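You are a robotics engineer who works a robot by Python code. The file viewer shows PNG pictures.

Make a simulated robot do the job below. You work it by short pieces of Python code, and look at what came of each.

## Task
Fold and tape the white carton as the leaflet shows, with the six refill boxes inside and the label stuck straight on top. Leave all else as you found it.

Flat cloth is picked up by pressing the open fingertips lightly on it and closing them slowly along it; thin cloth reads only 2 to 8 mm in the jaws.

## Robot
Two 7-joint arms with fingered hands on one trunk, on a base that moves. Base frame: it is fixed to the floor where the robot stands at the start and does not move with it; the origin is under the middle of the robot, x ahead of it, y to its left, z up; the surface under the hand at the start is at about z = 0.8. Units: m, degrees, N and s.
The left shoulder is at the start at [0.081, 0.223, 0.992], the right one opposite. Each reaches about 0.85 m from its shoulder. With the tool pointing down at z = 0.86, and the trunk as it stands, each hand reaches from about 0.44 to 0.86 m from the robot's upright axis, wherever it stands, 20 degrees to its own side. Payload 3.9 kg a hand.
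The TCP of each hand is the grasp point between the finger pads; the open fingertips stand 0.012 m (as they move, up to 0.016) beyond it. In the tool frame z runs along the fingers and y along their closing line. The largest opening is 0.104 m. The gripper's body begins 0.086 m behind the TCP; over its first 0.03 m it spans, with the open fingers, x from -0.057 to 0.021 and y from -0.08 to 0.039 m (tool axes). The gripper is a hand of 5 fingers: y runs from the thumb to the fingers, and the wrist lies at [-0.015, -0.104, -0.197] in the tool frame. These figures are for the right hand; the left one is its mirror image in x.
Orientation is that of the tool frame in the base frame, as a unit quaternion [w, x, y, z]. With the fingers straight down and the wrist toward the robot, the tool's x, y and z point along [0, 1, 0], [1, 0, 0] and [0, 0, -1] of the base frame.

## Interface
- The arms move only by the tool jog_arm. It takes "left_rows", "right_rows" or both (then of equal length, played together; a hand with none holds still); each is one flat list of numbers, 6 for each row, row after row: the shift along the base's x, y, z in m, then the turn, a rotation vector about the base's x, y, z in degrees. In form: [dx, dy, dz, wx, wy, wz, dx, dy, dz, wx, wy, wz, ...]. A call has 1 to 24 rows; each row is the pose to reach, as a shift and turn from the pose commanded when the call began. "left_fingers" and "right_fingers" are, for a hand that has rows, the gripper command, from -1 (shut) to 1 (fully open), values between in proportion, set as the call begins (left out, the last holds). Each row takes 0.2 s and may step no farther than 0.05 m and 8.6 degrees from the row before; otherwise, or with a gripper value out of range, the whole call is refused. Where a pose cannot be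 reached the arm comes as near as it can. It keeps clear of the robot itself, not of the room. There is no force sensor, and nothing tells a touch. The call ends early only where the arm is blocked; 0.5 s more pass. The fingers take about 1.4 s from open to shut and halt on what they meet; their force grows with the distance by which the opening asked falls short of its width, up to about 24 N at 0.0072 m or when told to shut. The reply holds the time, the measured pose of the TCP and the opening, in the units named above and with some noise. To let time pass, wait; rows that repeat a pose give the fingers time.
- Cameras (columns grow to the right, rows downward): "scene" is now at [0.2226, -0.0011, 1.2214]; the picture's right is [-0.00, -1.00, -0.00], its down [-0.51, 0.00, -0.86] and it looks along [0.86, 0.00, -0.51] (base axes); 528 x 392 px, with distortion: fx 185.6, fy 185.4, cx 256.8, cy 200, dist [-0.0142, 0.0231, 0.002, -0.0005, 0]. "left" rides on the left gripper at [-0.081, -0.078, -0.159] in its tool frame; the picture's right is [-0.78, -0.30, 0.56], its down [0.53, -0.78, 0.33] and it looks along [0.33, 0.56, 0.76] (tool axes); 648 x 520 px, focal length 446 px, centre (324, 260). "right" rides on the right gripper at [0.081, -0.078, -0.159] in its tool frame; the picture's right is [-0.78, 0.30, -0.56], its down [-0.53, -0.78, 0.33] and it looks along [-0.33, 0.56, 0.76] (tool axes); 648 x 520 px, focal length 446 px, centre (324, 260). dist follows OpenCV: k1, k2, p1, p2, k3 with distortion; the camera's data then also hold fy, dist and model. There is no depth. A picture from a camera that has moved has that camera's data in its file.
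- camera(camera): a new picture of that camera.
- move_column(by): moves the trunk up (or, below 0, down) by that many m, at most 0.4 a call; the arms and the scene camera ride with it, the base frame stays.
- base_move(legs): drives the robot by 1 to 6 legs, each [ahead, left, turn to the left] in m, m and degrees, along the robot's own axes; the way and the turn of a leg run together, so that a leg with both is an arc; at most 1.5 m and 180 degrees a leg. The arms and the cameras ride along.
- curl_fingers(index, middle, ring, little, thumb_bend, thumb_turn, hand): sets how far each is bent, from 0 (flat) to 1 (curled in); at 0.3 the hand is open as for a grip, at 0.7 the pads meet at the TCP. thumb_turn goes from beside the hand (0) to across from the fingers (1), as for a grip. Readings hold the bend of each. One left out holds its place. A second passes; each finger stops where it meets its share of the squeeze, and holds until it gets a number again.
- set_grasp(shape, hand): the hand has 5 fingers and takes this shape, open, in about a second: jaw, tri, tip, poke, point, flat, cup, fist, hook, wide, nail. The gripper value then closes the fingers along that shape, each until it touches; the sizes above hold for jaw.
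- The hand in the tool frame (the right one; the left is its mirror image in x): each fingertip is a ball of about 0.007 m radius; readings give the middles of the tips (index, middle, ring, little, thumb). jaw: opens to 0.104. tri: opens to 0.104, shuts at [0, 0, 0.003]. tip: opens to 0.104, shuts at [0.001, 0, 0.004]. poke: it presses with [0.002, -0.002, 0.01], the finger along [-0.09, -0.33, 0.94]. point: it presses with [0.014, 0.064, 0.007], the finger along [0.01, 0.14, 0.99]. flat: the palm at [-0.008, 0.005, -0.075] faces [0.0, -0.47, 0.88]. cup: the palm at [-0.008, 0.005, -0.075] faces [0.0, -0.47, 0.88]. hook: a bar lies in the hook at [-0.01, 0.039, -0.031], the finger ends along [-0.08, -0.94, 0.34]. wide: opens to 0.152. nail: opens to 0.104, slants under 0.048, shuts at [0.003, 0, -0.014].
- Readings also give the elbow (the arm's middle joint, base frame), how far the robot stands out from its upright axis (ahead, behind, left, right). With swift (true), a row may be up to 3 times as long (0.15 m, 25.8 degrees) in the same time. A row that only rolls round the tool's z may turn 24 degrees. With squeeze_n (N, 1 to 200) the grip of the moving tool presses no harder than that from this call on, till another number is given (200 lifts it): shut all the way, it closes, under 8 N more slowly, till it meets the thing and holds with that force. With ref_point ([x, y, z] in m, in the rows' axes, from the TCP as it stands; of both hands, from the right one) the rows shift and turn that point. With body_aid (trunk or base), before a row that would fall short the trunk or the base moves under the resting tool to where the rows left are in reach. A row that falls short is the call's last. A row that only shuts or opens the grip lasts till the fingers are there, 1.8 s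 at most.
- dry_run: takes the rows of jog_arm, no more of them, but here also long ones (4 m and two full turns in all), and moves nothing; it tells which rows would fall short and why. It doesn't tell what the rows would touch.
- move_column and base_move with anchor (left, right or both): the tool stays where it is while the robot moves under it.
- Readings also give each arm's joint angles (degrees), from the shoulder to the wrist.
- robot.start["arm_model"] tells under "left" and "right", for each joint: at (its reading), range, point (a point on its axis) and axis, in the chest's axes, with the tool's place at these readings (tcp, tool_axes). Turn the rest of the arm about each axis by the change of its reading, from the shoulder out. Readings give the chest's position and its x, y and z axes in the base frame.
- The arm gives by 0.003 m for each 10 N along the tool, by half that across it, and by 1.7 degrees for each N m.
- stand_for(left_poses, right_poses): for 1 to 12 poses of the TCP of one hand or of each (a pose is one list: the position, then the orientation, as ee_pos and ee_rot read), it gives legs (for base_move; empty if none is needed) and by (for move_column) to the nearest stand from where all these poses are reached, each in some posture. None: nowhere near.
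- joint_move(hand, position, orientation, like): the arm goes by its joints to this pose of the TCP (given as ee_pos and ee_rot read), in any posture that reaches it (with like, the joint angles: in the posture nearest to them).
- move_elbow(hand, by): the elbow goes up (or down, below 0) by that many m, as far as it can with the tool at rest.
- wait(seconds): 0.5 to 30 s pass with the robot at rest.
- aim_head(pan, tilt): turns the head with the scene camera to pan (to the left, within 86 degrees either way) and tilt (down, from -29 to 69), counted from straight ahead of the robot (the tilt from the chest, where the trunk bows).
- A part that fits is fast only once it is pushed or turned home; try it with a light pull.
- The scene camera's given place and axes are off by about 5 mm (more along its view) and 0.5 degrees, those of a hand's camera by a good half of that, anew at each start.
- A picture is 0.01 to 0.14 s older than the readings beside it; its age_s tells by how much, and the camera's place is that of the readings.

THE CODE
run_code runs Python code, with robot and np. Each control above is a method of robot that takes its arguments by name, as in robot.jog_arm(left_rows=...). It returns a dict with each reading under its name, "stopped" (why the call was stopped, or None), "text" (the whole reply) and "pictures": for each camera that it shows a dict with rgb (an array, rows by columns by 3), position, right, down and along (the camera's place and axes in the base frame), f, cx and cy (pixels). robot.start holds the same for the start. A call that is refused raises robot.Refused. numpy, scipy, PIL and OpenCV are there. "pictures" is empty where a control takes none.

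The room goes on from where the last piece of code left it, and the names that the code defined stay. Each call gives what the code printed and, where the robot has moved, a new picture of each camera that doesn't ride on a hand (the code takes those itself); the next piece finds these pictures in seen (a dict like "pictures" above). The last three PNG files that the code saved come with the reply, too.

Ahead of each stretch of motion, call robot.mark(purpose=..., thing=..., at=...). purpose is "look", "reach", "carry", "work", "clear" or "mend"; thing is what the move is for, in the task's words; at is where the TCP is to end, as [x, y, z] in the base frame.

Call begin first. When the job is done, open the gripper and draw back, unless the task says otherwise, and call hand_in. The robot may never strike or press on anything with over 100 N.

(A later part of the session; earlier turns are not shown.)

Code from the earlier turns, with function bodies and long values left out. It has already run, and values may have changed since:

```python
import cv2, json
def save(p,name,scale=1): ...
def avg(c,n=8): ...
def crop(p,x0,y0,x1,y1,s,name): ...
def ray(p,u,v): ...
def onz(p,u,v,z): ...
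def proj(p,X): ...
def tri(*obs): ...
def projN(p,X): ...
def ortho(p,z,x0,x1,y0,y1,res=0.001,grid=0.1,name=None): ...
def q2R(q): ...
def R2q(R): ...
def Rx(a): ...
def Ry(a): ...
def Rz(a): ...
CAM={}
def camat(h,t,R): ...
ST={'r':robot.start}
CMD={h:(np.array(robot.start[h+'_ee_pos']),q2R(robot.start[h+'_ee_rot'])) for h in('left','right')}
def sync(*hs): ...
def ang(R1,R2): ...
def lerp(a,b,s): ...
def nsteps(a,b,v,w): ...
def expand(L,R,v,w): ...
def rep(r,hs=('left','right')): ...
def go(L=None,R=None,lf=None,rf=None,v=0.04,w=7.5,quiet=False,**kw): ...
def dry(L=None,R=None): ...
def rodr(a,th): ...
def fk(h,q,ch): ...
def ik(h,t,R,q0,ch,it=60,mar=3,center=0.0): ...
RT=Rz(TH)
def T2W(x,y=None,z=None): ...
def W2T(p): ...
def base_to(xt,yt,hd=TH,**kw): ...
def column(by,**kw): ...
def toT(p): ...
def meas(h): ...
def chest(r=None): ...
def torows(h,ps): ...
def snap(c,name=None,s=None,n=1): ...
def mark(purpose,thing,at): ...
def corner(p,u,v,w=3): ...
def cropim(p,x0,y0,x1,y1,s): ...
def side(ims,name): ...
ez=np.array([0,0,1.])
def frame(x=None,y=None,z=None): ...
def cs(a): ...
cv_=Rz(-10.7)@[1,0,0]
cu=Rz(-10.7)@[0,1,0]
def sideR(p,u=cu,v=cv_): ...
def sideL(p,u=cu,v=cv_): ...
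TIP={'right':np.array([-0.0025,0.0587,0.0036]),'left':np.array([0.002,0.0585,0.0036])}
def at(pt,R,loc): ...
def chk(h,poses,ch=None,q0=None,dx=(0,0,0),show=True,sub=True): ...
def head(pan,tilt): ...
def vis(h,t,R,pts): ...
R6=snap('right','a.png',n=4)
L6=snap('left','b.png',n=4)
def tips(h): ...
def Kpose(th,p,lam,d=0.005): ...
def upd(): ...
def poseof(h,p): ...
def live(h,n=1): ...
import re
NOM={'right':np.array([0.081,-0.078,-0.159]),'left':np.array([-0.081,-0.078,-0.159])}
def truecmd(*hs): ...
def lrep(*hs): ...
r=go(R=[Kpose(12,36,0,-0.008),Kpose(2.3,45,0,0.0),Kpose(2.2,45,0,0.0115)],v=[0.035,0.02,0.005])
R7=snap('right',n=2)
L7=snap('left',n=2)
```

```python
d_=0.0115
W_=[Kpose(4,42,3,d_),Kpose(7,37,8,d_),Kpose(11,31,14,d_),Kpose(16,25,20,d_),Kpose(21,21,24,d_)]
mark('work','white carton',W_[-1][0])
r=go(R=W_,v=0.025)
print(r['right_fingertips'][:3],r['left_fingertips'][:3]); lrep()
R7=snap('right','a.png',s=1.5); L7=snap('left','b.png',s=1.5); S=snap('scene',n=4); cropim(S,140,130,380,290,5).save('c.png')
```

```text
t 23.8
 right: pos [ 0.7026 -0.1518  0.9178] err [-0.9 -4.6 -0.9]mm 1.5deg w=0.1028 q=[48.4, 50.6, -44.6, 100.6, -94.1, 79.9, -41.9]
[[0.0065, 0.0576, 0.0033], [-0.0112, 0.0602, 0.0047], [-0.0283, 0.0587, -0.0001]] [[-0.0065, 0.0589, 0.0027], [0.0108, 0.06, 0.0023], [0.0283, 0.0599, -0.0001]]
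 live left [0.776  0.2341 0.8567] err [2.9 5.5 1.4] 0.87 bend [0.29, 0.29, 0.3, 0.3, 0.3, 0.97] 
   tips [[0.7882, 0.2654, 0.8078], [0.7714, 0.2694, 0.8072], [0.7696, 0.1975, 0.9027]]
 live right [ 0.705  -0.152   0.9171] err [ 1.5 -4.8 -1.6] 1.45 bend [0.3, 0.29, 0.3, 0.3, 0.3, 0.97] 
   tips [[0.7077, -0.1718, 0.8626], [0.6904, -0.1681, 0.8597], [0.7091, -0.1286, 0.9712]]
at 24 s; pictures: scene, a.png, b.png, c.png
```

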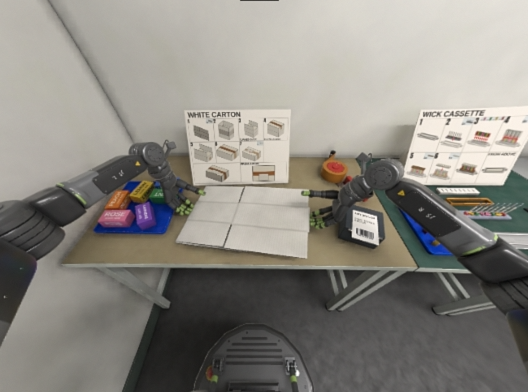

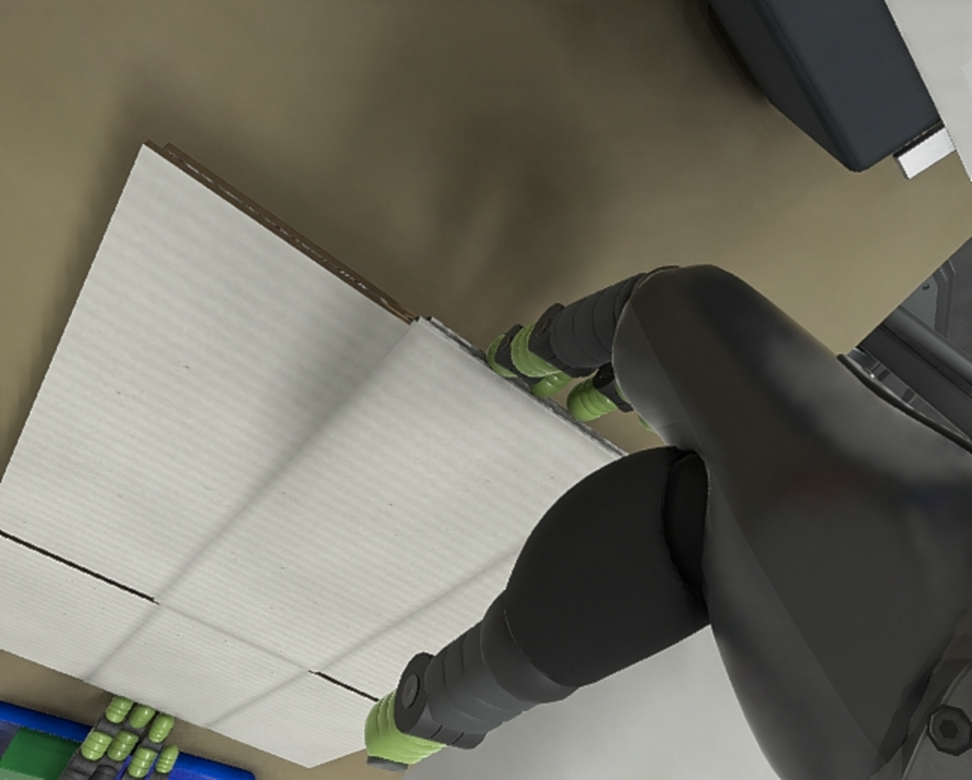

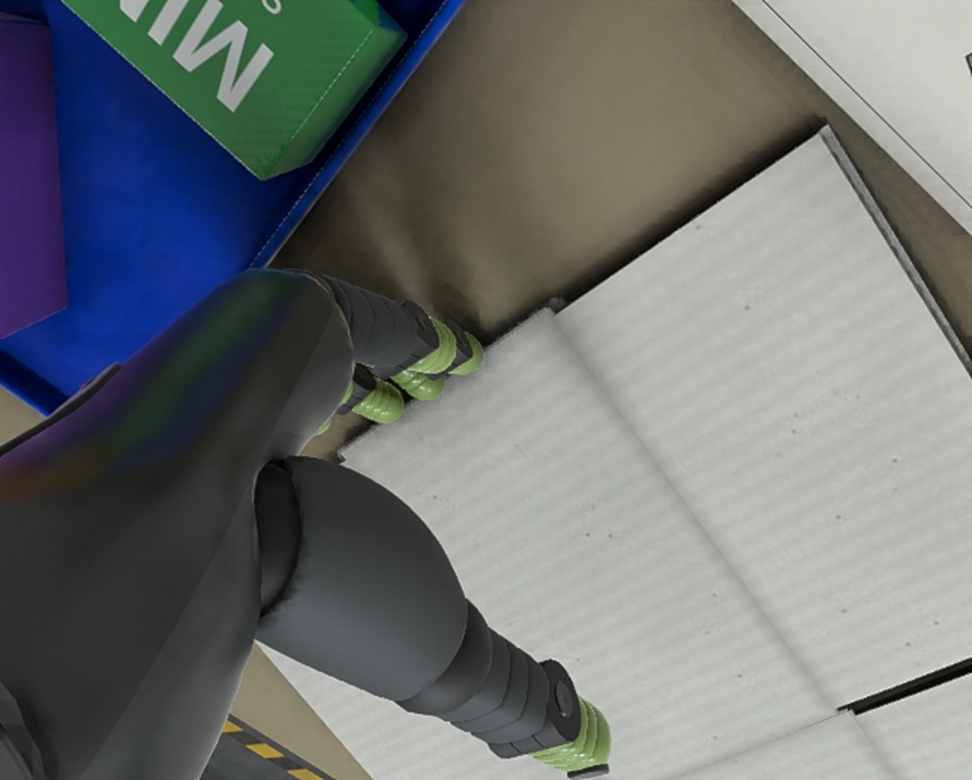

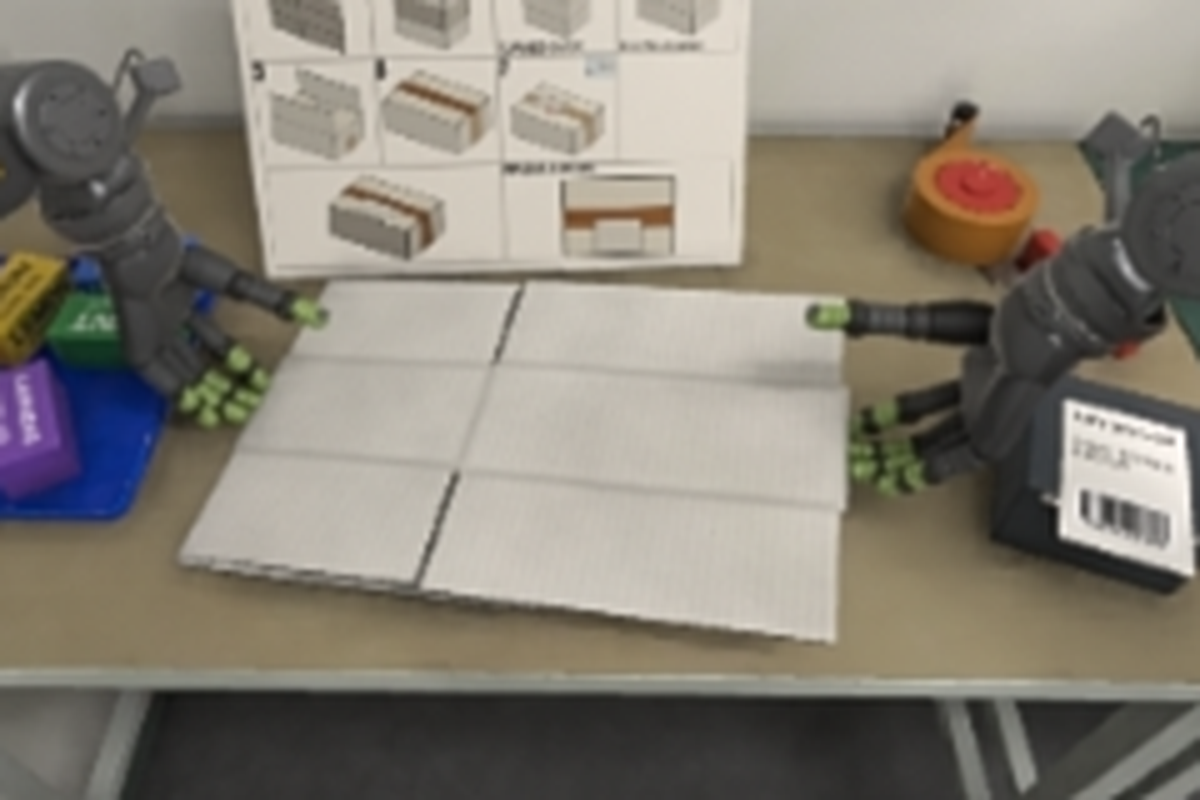

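```python
R7=snap('right',n=4); L7=snap('left',n=4); S=snap('scene',n=12)
D_=tri((R7,157/1.5,601/1.5),(L7,842/1.5,711/1.5)); print('slotF',D_)
l2=tri((R7,82/1.5,683/1.5),(L7,549/1.5,308/1.5)); print('l2',l2)
print('r2',tri((R7,420/1.5,319/1.5),(S,140+849/5,130+387/5)))
side([cropim(S,170,225,320,270,9)],'a.png')
side([cropim(R7,80,80,430,320,4)],'b.png')
side([cropim(L6,540,80,648,260,5),cropim(L7,540,80,648,260,5)],'c.png')
```

```text
slotF (array([0.7869, 0.0812, 0.8353]), [0.0005, 0.0005])
l2 (array([0.8179, 0.2554, 0.8085]), [0.0014, 0.0014])
r2 (array([ 0.7395, -0.1745,  0.8699]), [0.0007, 0.0007])
at 24 s; pictures: a.png, b.png, c.png
```

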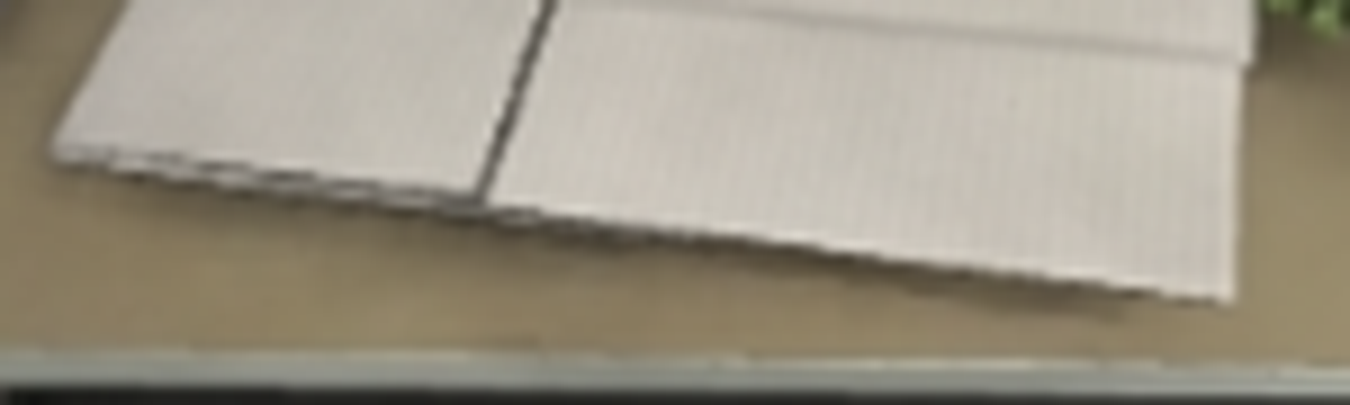

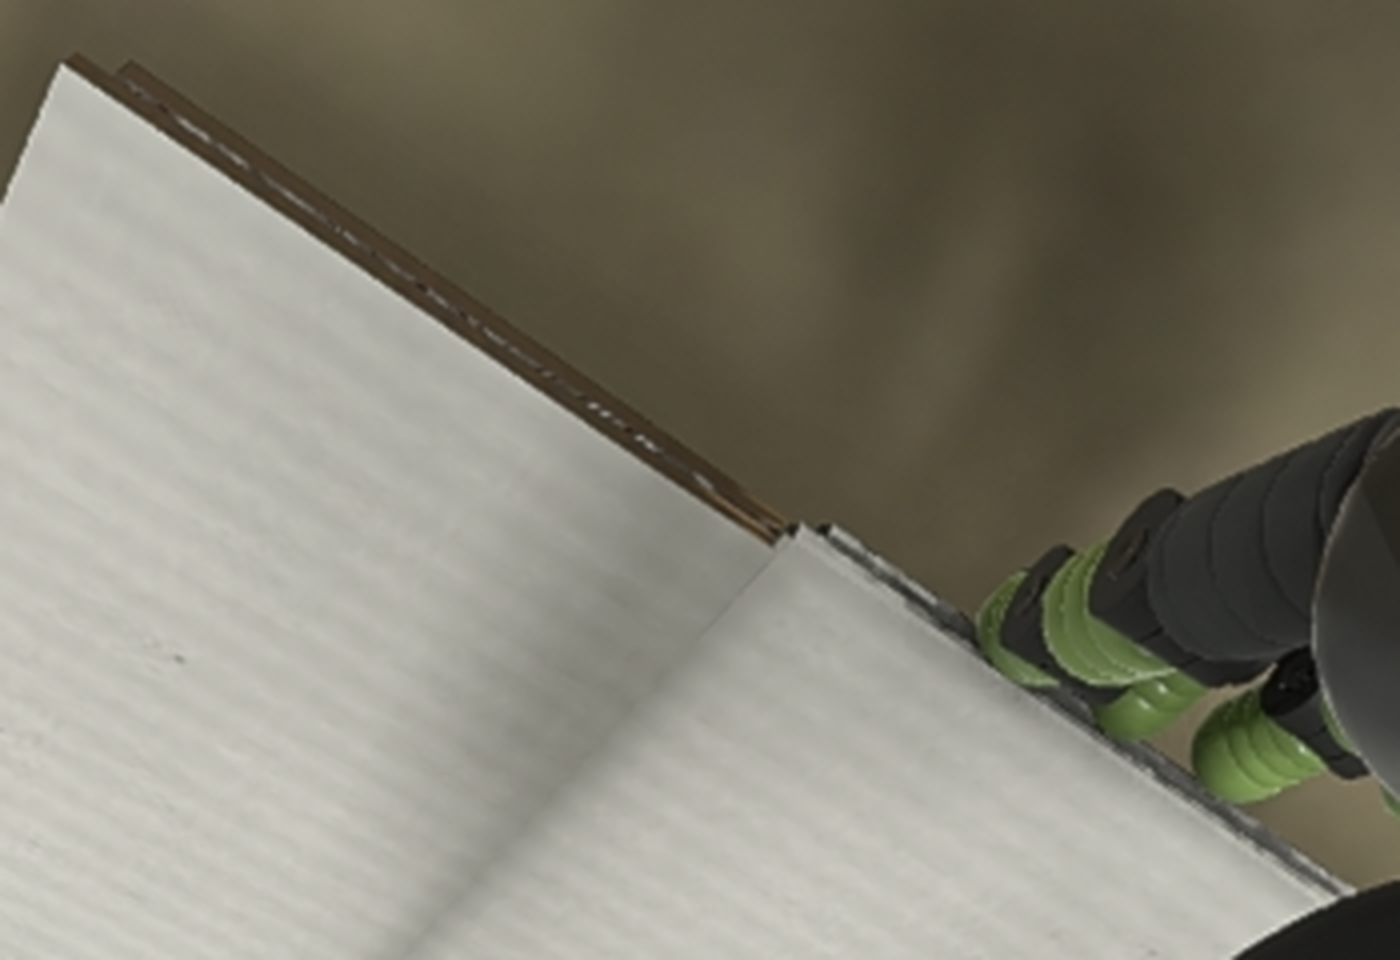

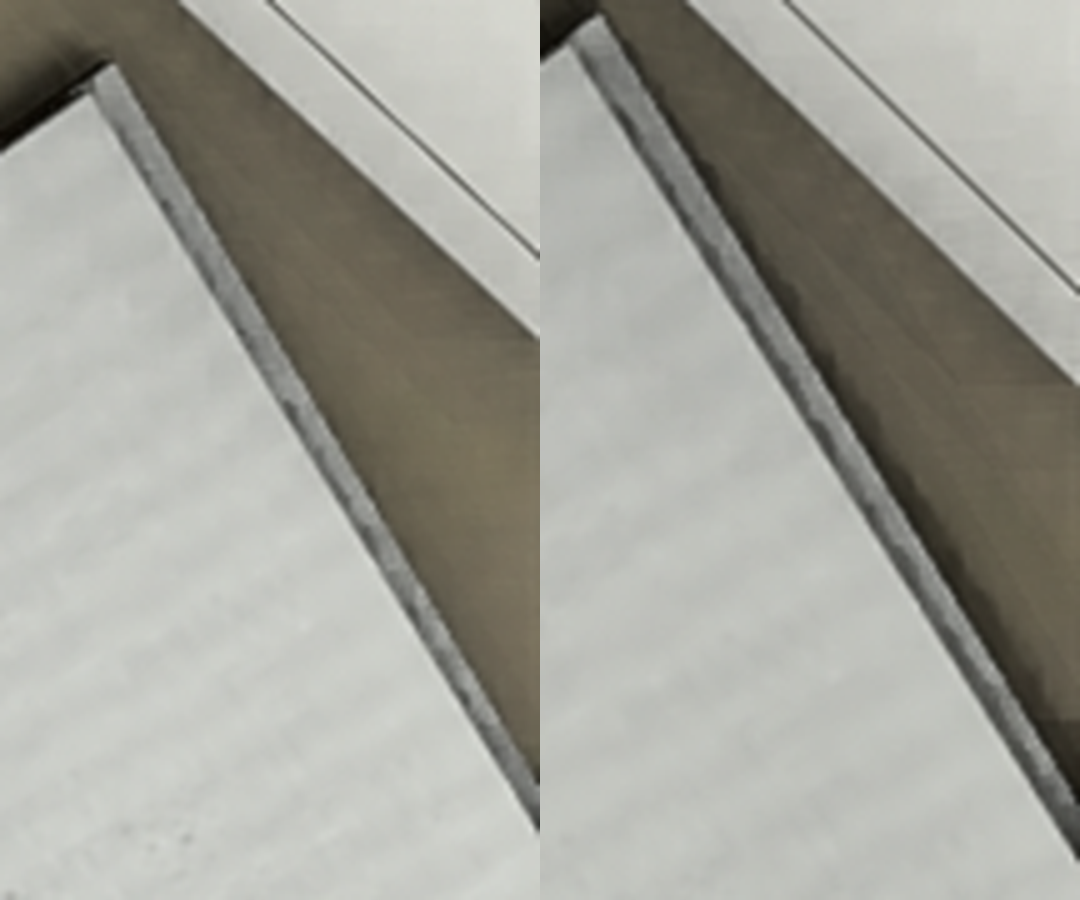

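```python
Ap=np.array([0.771,0.262,0.803])
t,R=CMD['right']; Pc=t+R@TIP['right']; dvec=Pc-Ap
rho=np.hypot(dvec@cu,dvec[2]); tilt=np.degrees(np.arctan2(dvec[2],-dvec@cu)); vv=dvec@cv_; print(rho,tilt,vv)
def Cp(rho_,tilt_): c,s=cs(tilt_); return Ap+rho_*(-c*cu+s*ez)+vv*cv_
mark('reach','white carton',Cp(rho-0.012,14))
P1=at(Cp(rho+0.007,10),sideR(10),TIP['right'])
r=go(R=[P1],v=0.01,w=5); lrep('right')
zt=P1[1][:,2]
r=go(R=[(P1[0]+zt*x,P1[1]) for x in(0.0,0.001,0.002,0.004,0.009,0.014,0.018)],rf=-0.23,v=0.05); print(r['right_fingertips']); lrep()
R7=snap('right','a.png',s=1.5); S=snap('scene',n=4); cropim(S,140,130,380,290,5).save('c.png')
```

```text
0.43629757126772867 7.859213844813478 0.007198679900682866
t 24.9
 right: pos [ 0.7013 -0.1623  0.9376] err [ 0.7  0.  -0.7]mm 0.3deg w=0.1032 q=[41.4, 54.1, -37.9, 99.3, -83.0, 72.8, -51.5]
 live right [ 0.701  -0.1624  0.9383] err [ 0.4 -0.1  0. ] 0.14 bend [0.3, 0.32, 0.3, 0.3, 0.3, 0.97] 
   tips [[0.7059, -0.1708, 0.8794], [0.6902, -0.1652, 0.8827], [0.7037, -0.1502, 0.9972]]
t 28.0
 right: pos [ 0.7033 -0.145   0.9357] err [-0.6 -0.1  0.5]mm 0.3deg w=0.0411 q=[42.4, 51.8, -39.2, 99.7, -85.0, 72.2, -49.3]
[[0.0059, 0.0282, 0.0051], [-0.0107, 0.0278, 0.0043], [-0.0276, 0.0283, -0.0002], [-0.0418, 0.0296, -0.0118], [0.0001, -0.0283, 0.0021]]
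 live left [0.7741 0.2298 0.8559] err [1.  1.3 0.6] 0.4 bend [0.31, 0.3, 0.3, 0.3, 0.3, 0.97] 
   tips [[0.7854, 0.2596, 0.8078], [0.7688, 0.2625, 0.8055], [0.7673, 0.194, 0.9034]]
 live right [ 0.7051 -0.1439  0.9351] err [ 1.1  1.  -0.1] 0.05 bend [0.54, 0.55, 0.54, 0.55, 0.54, 1.0] 
   tips [[0.7109, -0.1448, 0.9065], [0.6945, -0.1425, 0.907], [0.7065, -0.1371, 0.9626]]
at 28 s; pictures: scene, a.png, c.png
```

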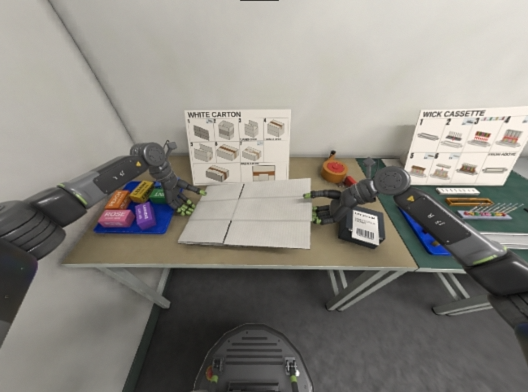

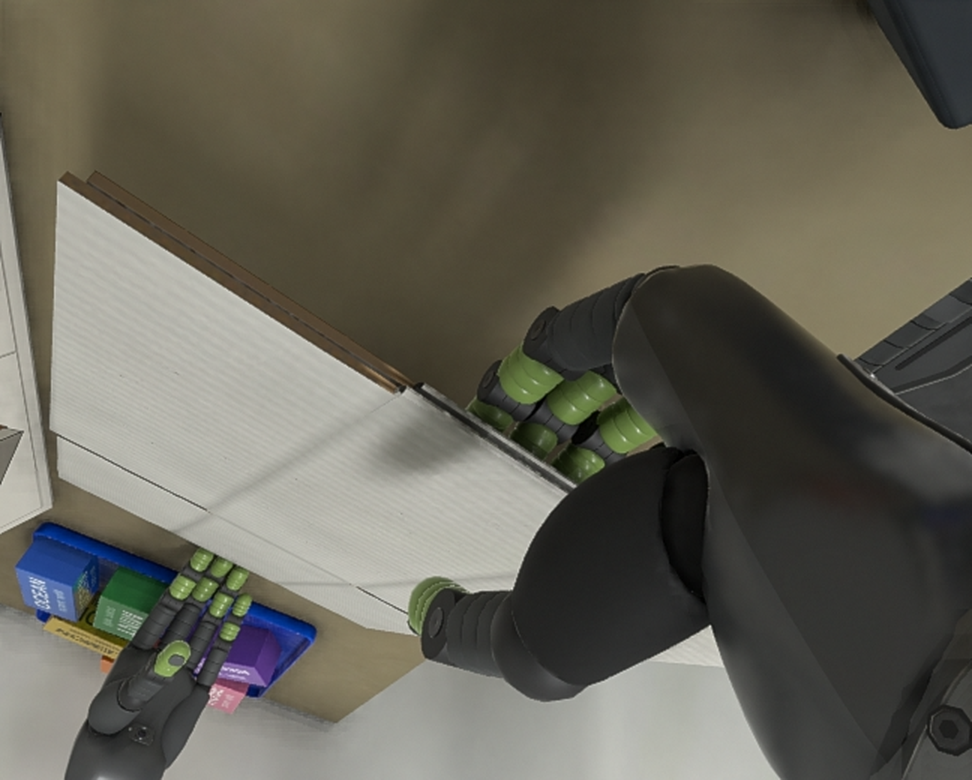

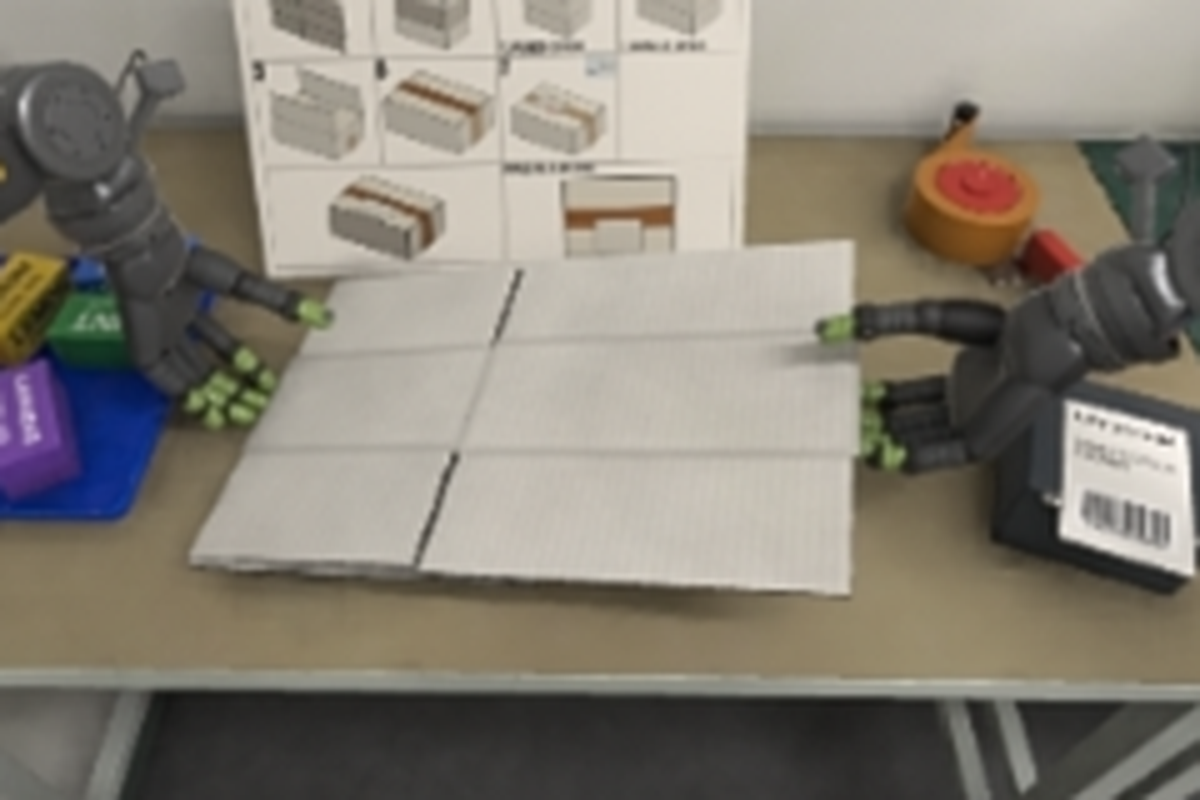

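```python
R7=snap('right',n=4); L7=snap('left','b.png',n=4); S=snap('scene',n=12)
print('r2',tri((R7,410/1.5,388/1.5),(S,140+860/5,130+330/5)))
print('fr',tri((R7,57/1.5,181/1.5),(S,140+853/5,130+241/5)))
print('slotN',tri((R7,357/1.5,587/1.5),(S,140+455/5,130+452/5)))
print('slotF',tri((R7,206/1.5,510/1.5),(S,140+495/5,130+345/5)))
side([cropim(S,170,225,320,270,9)],'a.png')
```

```text
r2 (array([ 0.7402, -0.1701,  0.9272]), [0.001, 0.001])
fr (array([ 0.8289, -0.1818,  0.9283]), [0.0008, 0.0008])
slotN (array([0.688 , 0.1033, 0.8582]), [0.0019, 0.0019])
slotF (array([0.7889, 0.0831, 0.8582]), [0.0006, 0.0006])
at 28 s; pictures: b.png, a.png
```

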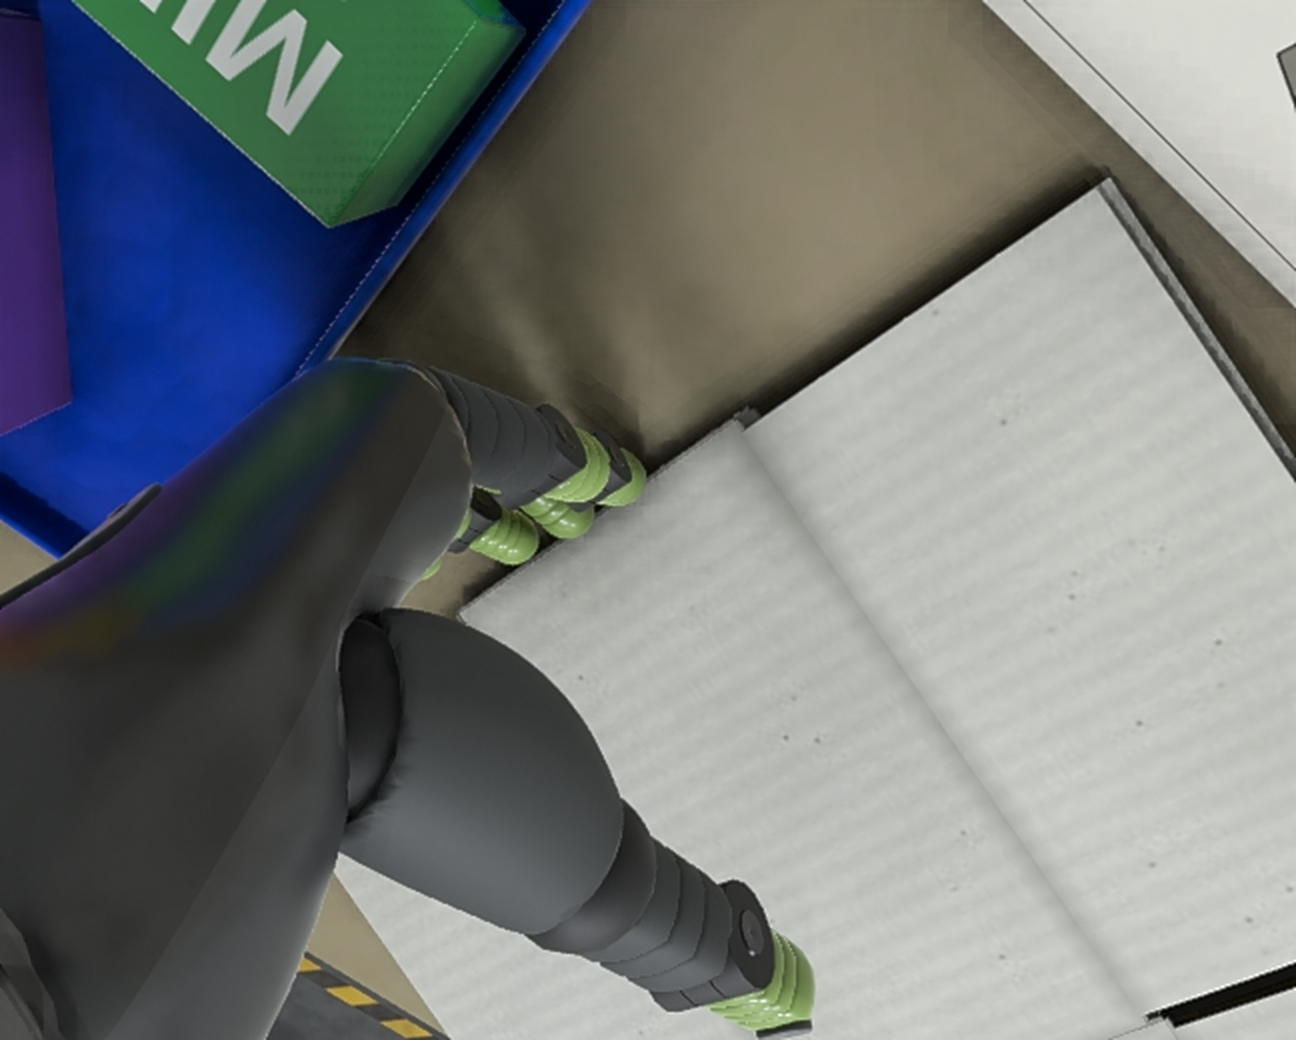

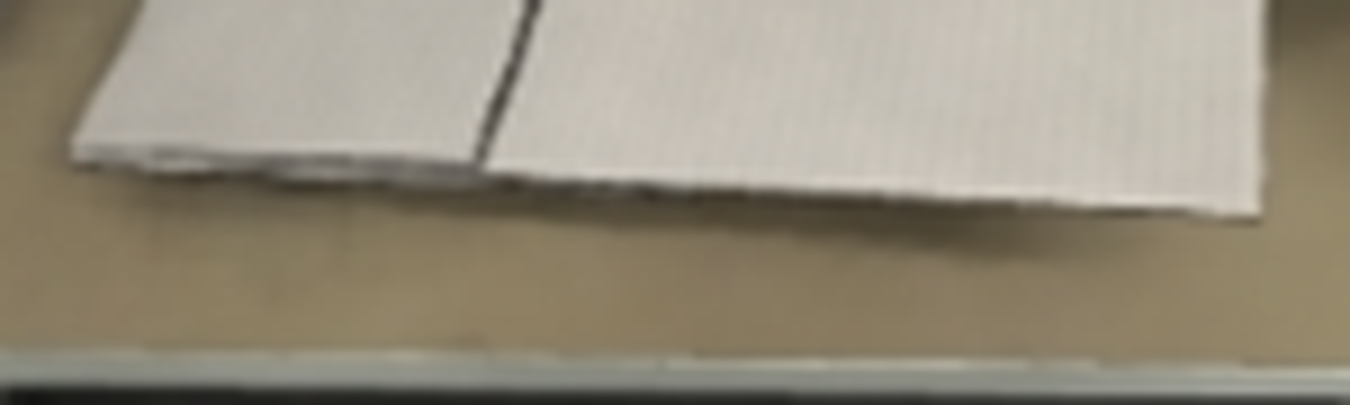

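```python
tR,RR=CMD['right']; tL,RL=CMD['left']
PL=tL+RL@TIP['left']; print('PL',PL,'tR',tR)
Ah=PL-0.0068*cu-0.003*ez           # hinge A beside the left tips
ax=Ah-tR; dist=np.linalg.norm(ax); ax/=dist; tilt=np.degrees(np.arcsin(-ax[2])); print(dist,tilt,np.degrees(np.arctan2(-ax[0],ax[1])))
R_p=sideR(tilt); t_p=tR+0.0065*ax
F0=frame(x=cv_,y=np.cos(np.radians(tilt))*cu-np.sin(np.radians(tilt))*ez)  # carton frame: x across, y to A, z top normal
locL=F0.T@(PL-t_p); print(locL)
def standpose(c,yaw,tl,roll,relp):
    F=Rz(yaw)@Rx(-tl)@Ry(-roll)
    ll=locL+np.array([0,0,-0.007*np.radians(36+tilt-relp)])
    o=np.array(c)-F@np.array([0,0.21,0])
    X=np.array([1,0,0.]);Y=np.array([0,1,0.])
    return at(o+F@ll,F@sideL(relp,Y,X),TIP['left']),(o,F@sideR(0,Y,X))
c0=t_p+F0@[0,0.21,0]; print(c0)
keys=[(c0,-10.7,tilt,0,36+tilt),(c0+[-.005,0,.025],-9.5,11,0,43),(c0+[-.012,0,.05],-8,5,12,33),((0.72,0.045,0.95),-5,0,40,27),((0.72,0.04,0.96),-2,0,70,25),((0.72,0.04,0.955),0,0,90,25)]
PP=[standpose(*k) for k in keys]; print(np.round(PP[0][0][0]-tL,4),ang(PP[0][0][1],RL),np.round(PP[0][1][0]-t_p,4),ang(PP[0][1][1],R_p))
chk('left',[p[0] for p in PP]); chk('right',[p[1] for p in PP])
dry(L=[p[0] for p in PP],R=[p[1] for p in PP]);
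```

```text
PL [0.7769 0.2598 0.8058] tR [ 0.7039 -0.1449  0.9352]
0.4255413701856227 18.12990218707888 -10.217966937308947
[-0.0034  0.4246  0.005 ]
[0.7421 0.0573 0.8678]
[ 0. -0.  0.] 1.61281392199439e-14 [0. 0. 0.] 1.3911659215052508e-15
l 0 [ 73  39 -78  64 -86  80 -79] err 0mm 0.0deg elbow [0.49 0.43 1.09] wrist [0.78 0.33 1.06]
l 1 [ 79  44 -81  68 -78  82 -78] err 0mm 0.0deg elbow [0.48 0.45 1.12] wrist [0.77 0.35 1.1 ]
l 2 [ 79  57 -78  86 -77  71 -75] err 0mm 0.0deg elbow [0.43 0.5  1.13] wrist [0.71 0.38 1.13]
l 3 [ 69  76 -73 115 -94  41 -68] err 0mm 0.0deg elbow [0.33 0.55 1.14] wrist [0.58 0.38 1.12]
l 4 [   1   71  -18  124 -141   14  -55] err 0mm 0.0deg elbow [0.26 0.55 1.06] wrist [0.51 0.38 1.02]
l 5 [ -10   55  -13  117 -117   -6 -106] err 0mm 0.0deg elbow [0.22 0.5  0.98] wrist [0.49 0.37 0.94]
r 0 [ 51  52 -48 100 -89  75 -43] err 0mm 0.0deg elbow [ 0.41 -0.46  1.04] wrist [ 0.66 -0.29  1.09]
r 1 [ 49  55 -48  98 -81  69 -51] err 0mm 0.0deg elbow [ 0.4  -0.47  1.04] wrist [ 0.66 -0.31  1.07]
r 2 [ 43  58 -47 101 -78  57 -66] err 0mm 0.0deg elbow [ 0.37 -0.48  1.04] wrist [ 0.64 -0.33  1.05]
r 3 [ 31  62 -39 104 -72  38 -98] err 0mm 0.0deg elbow [ 0.34 -0.49  1.04] wrist [ 0.61 -0.35  1.02]
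r 4 [  15   47  -15  100  -71   40 -136] err 0mm 0.0deg elbow [ 0.31 -0.44  0.95] wrist [ 0.6  -0.36  0.98]
r 5 [  13   23    5   92  -77   58 -163] err 0mm 0.0deg elbow [ 0.32 -0.34  0.88] wrist [ 0.62 -0.37  0.94]
every row is in reach
left fingertips at the last pose, as now bent (base frame): [[0.76, 0.031, 0.96], [0.762, 0.03, 0.943], [0.763, 0.034, 0.926], [0.757, 0.053, 0.911], [0.644, 0.017, 0.954]]
right fingertips at the last pose, as now bent (base frame): [[0.665, -0.38, 0.961], [0.664, -0.38, 0.944], [0.664, -0.384, 0.928], [0.662, -0.396, 0.913], [0.612, -0.364, 0.956]]
at 28 s; pictures: scene
```

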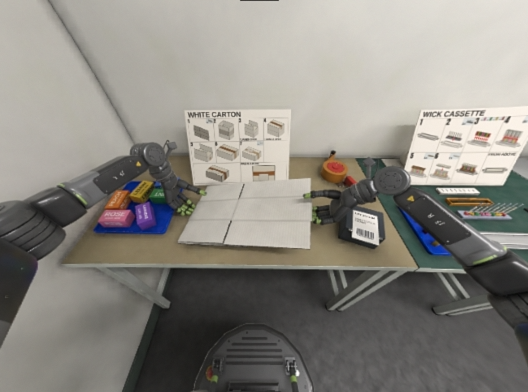

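```python
keys=[(c0,-10.7,tilt,0,36+tilt),(c0+[-.005,-.003,.025],-9.5,11,0,42),(c0+[-.010,-.015,.052],-8,5,12,30),((0.725,0.025,0.95),-5,0,40,18),((0.725,0.015,0.96),-2,0,70,15),((0.725,0.015,0.953),0,0,90,15)]
PP=[standpose(*k) for k in keys]
chk('left',[p[0] for p in PP]); chk('right',[p[1] for p in PP])
mark('reach','white carton',t_p)
r=go(R=[(tR,R_p),(tR,R_p),(tR,R_p),(tR,R_p)],rf=-1); print(r['right_fingertips'])
mark('carry','white carton',PP[-1][1][0])
r=go(L=[p[0] for p in PP[:3]],R=[p[1] for p in PP[:3]],v=0.02,w=5); lrep(); print(W2T(r['left_elbow']))
R7=snap('right','a.png',s=1.5); L7=snap('left','b.png',s=1.5)
```

```text
l 0 [ 73  39 -78  64 -86  80 -79] err 0mm 0.0deg elbow [0.49 0.43 1.09] wrist [0.78 0.33 1.06]
l 1 [ 79  44 -81  67 -77  82 -79] err 0mm 0.0deg elbow [0.48 0.45 1.12] wrist [0.77 0.35 1.1 ]
l 2 [ 78  56 -77  85 -75  70 -76] err 0mm 0.0deg elbow [0.44 0.5  1.13] wrist [0.71 0.37 1.13]
l 3 [ 64  73 -69 109 -77  39 -85] err 0mm 0.0deg elbow [0.34 0.55 1.13] wrist [0.6  0.39 1.11]
l 4 [  19   74  -38  117  -70    8 -122] err 0mm 0.0deg elbow [0.29 0.55 1.08] wrist [0.54 0.39 1.02]
l 5 [  -7   28    7  111  -80   36 -157] err 0mm 0.0deg elbow [0.22 0.39 0.88] wrist [0.52 0.38 0.94]
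r 0 [ 51  52 -48 100 -89  75 -43] err 0mm 0.0deg elbow [ 0.41 -0.46  1.04] wrist [ 0.66 -0.29  1.09]
r 1 [ 48  55 -48  98 -81  69 -52] err 0mm 0.0deg elbow [ 0.4  -0.47  1.04] wrist [ 0.66 -0.32  1.07]
r 2 [ 43  60 -46  99 -76  58 -68] err 0mm 0.0deg elbow [ 0.37 -0.48  1.05] wrist [ 0.64 -0.35  1.05]
r 3 [  30   62  -37  101  -68   41 -102] err 0mm 0.0deg elbow [ 0.33 -0.49  1.04] wrist [ 0.61 -0.37  1.02]
r 4 [  14   45  -11   96  -69   45 -139] err 0mm 0.0deg elbow [ 0.31 -0.44  0.95] wrist [ 0.61 -0.39  0.98]
r 5 [  15   23    9   88  -77   63 -165] err 0mm 0.0deg elbow [ 0.33 -0.34  0.88] wrist [ 0.62 -0.39  0.94]
t 30.2
 right: pos [ 0.7034 -0.1448  0.936 ] err [-0.6  0.1  0.8]mm 0.4deg w=0.0143 q=[47.9, 50.9, -42.8, 101.0, -90.6, 77.9, -42.9]
[[0.0061, 0.0185, 0.0043], [-0.0107, 0.0278, 0.0043], [-0.0273, 0.0242, -0.0004], [-0.0425, 0.0191, -0.0119], [0.0006, -0.0058, 0.0026]]
t 32.5
 left: pos [0.7449 0.2343 0.9572] err [-1.4 -0.3  1. ]mm 0.6deg w=0.1025 q=[69.3, 55.2, -64.3, 86.2, -80.4, 75.2, -74.1]
 right: pos [ 0.7038 -0.1648  0.9379] err [ 0.8  0.1 -0.2]mm 0.6deg w=0.0105 q=[35.9, 55.0, -34.6, 99.9, -81.8, 64.8, -65.9]
 live left [0.7459 0.2351 0.9565] err [-0.5  0.5  0.2] 0.58 bend [0.31, 0.3, 0.3, 0.3, 0.3, 0.97] 
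   tips [[0.765, 0.254, 0.9062], [0.7487, 0.2556, 0.8998], [0.7323, 0.2107, 1.0073]]
 live right [ 0.7062 -0.164   0.9373] err [ 3.2  0.9 -0.8] 0.39 bend [0.62, 0.62, 0.63, 0.65, 0.72, 1.0] 
   tips [[0.7165, -0.1631, 0.9219], [0.699, -0.1633, 0.917], [0.7072, -0.1631, 0.9377]]
[0.4336 0.497  1.1047]
at 32 s; pictures: scene, a.png, b.png
```

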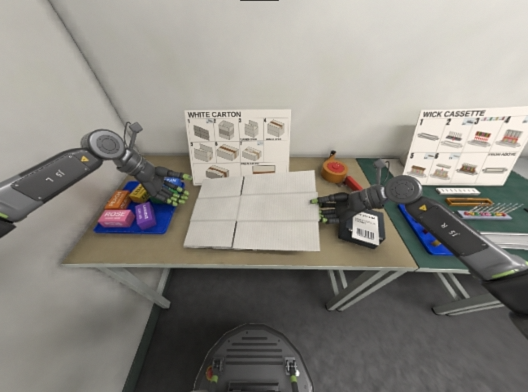

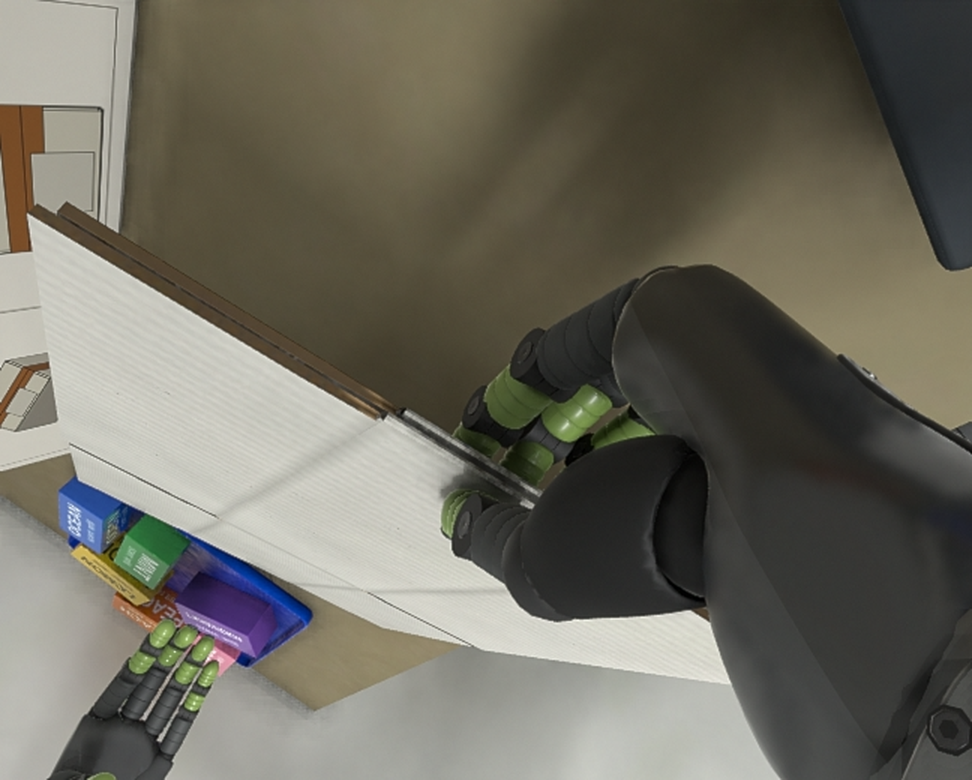

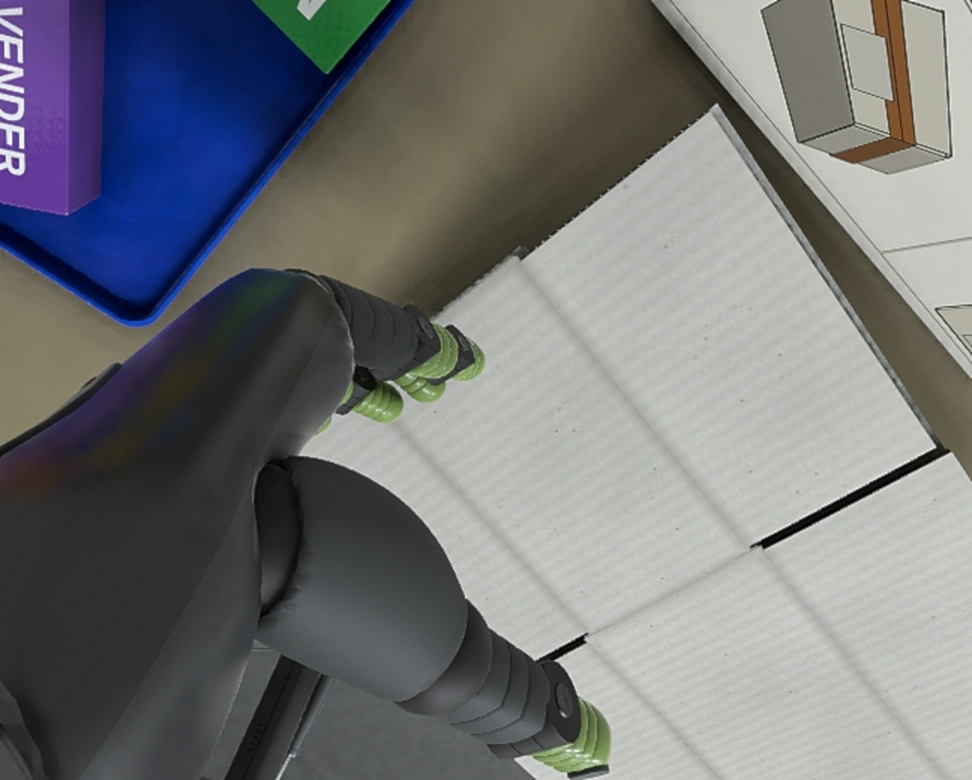

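```python
R7=snap('right',n=3); L7=snap('left',n=3); S=snap('scene',n=12)
print('slotF',tri((R7,217/1.5,517/1.5),(L7,757/1.5,547/1.5)))
print('slotN',tri((R7,368/1.5,593/1.5),(L7,586/1.5,637/1.5)))
print('fl',tri((R7,72/1.5,478/1.5),(L7,715/1.5,107/1.5)))
print('farslot',tri((R7,70/1.5,444/1.5),(L7,940/1.5,451/1.5)))
print(ST['r']['right_fingertips'])
cropim(S,140,130,380,290,5).save('c.png'); cropim(R7,240,230,440,400,6).save('a.png')
print('r2',tri((R7,385/1.5,415/1.5),(S,317,192)))
```

```text
slotF (array([0.7778, 0.0703, 0.8886]), [0.0004, 0.0004])
slotN (array([0.6789, 0.0781, 0.8682]), [0.0008, 0.0008])
fl (array([0.8894, 0.2313, 0.8646]), [0.0017, 0.0017])
farslot (array([0.8621, 0.0631, 0.9063]), [0.0004, 0.0004])
[[0.0068, 0.0169, 0.0037], [-0.0112, 0.0184, 0.0015], [-0.0275, 0.0175, -0.0008], [-0.0423, 0.0159, -0.0122], [0.001, -0.0003, 0.001]]
r2 (array([ 0.7444, -0.1831,  0.9436]), [0.0001, 0.0001])
at 32 s; pictures: c.png, a.png
```

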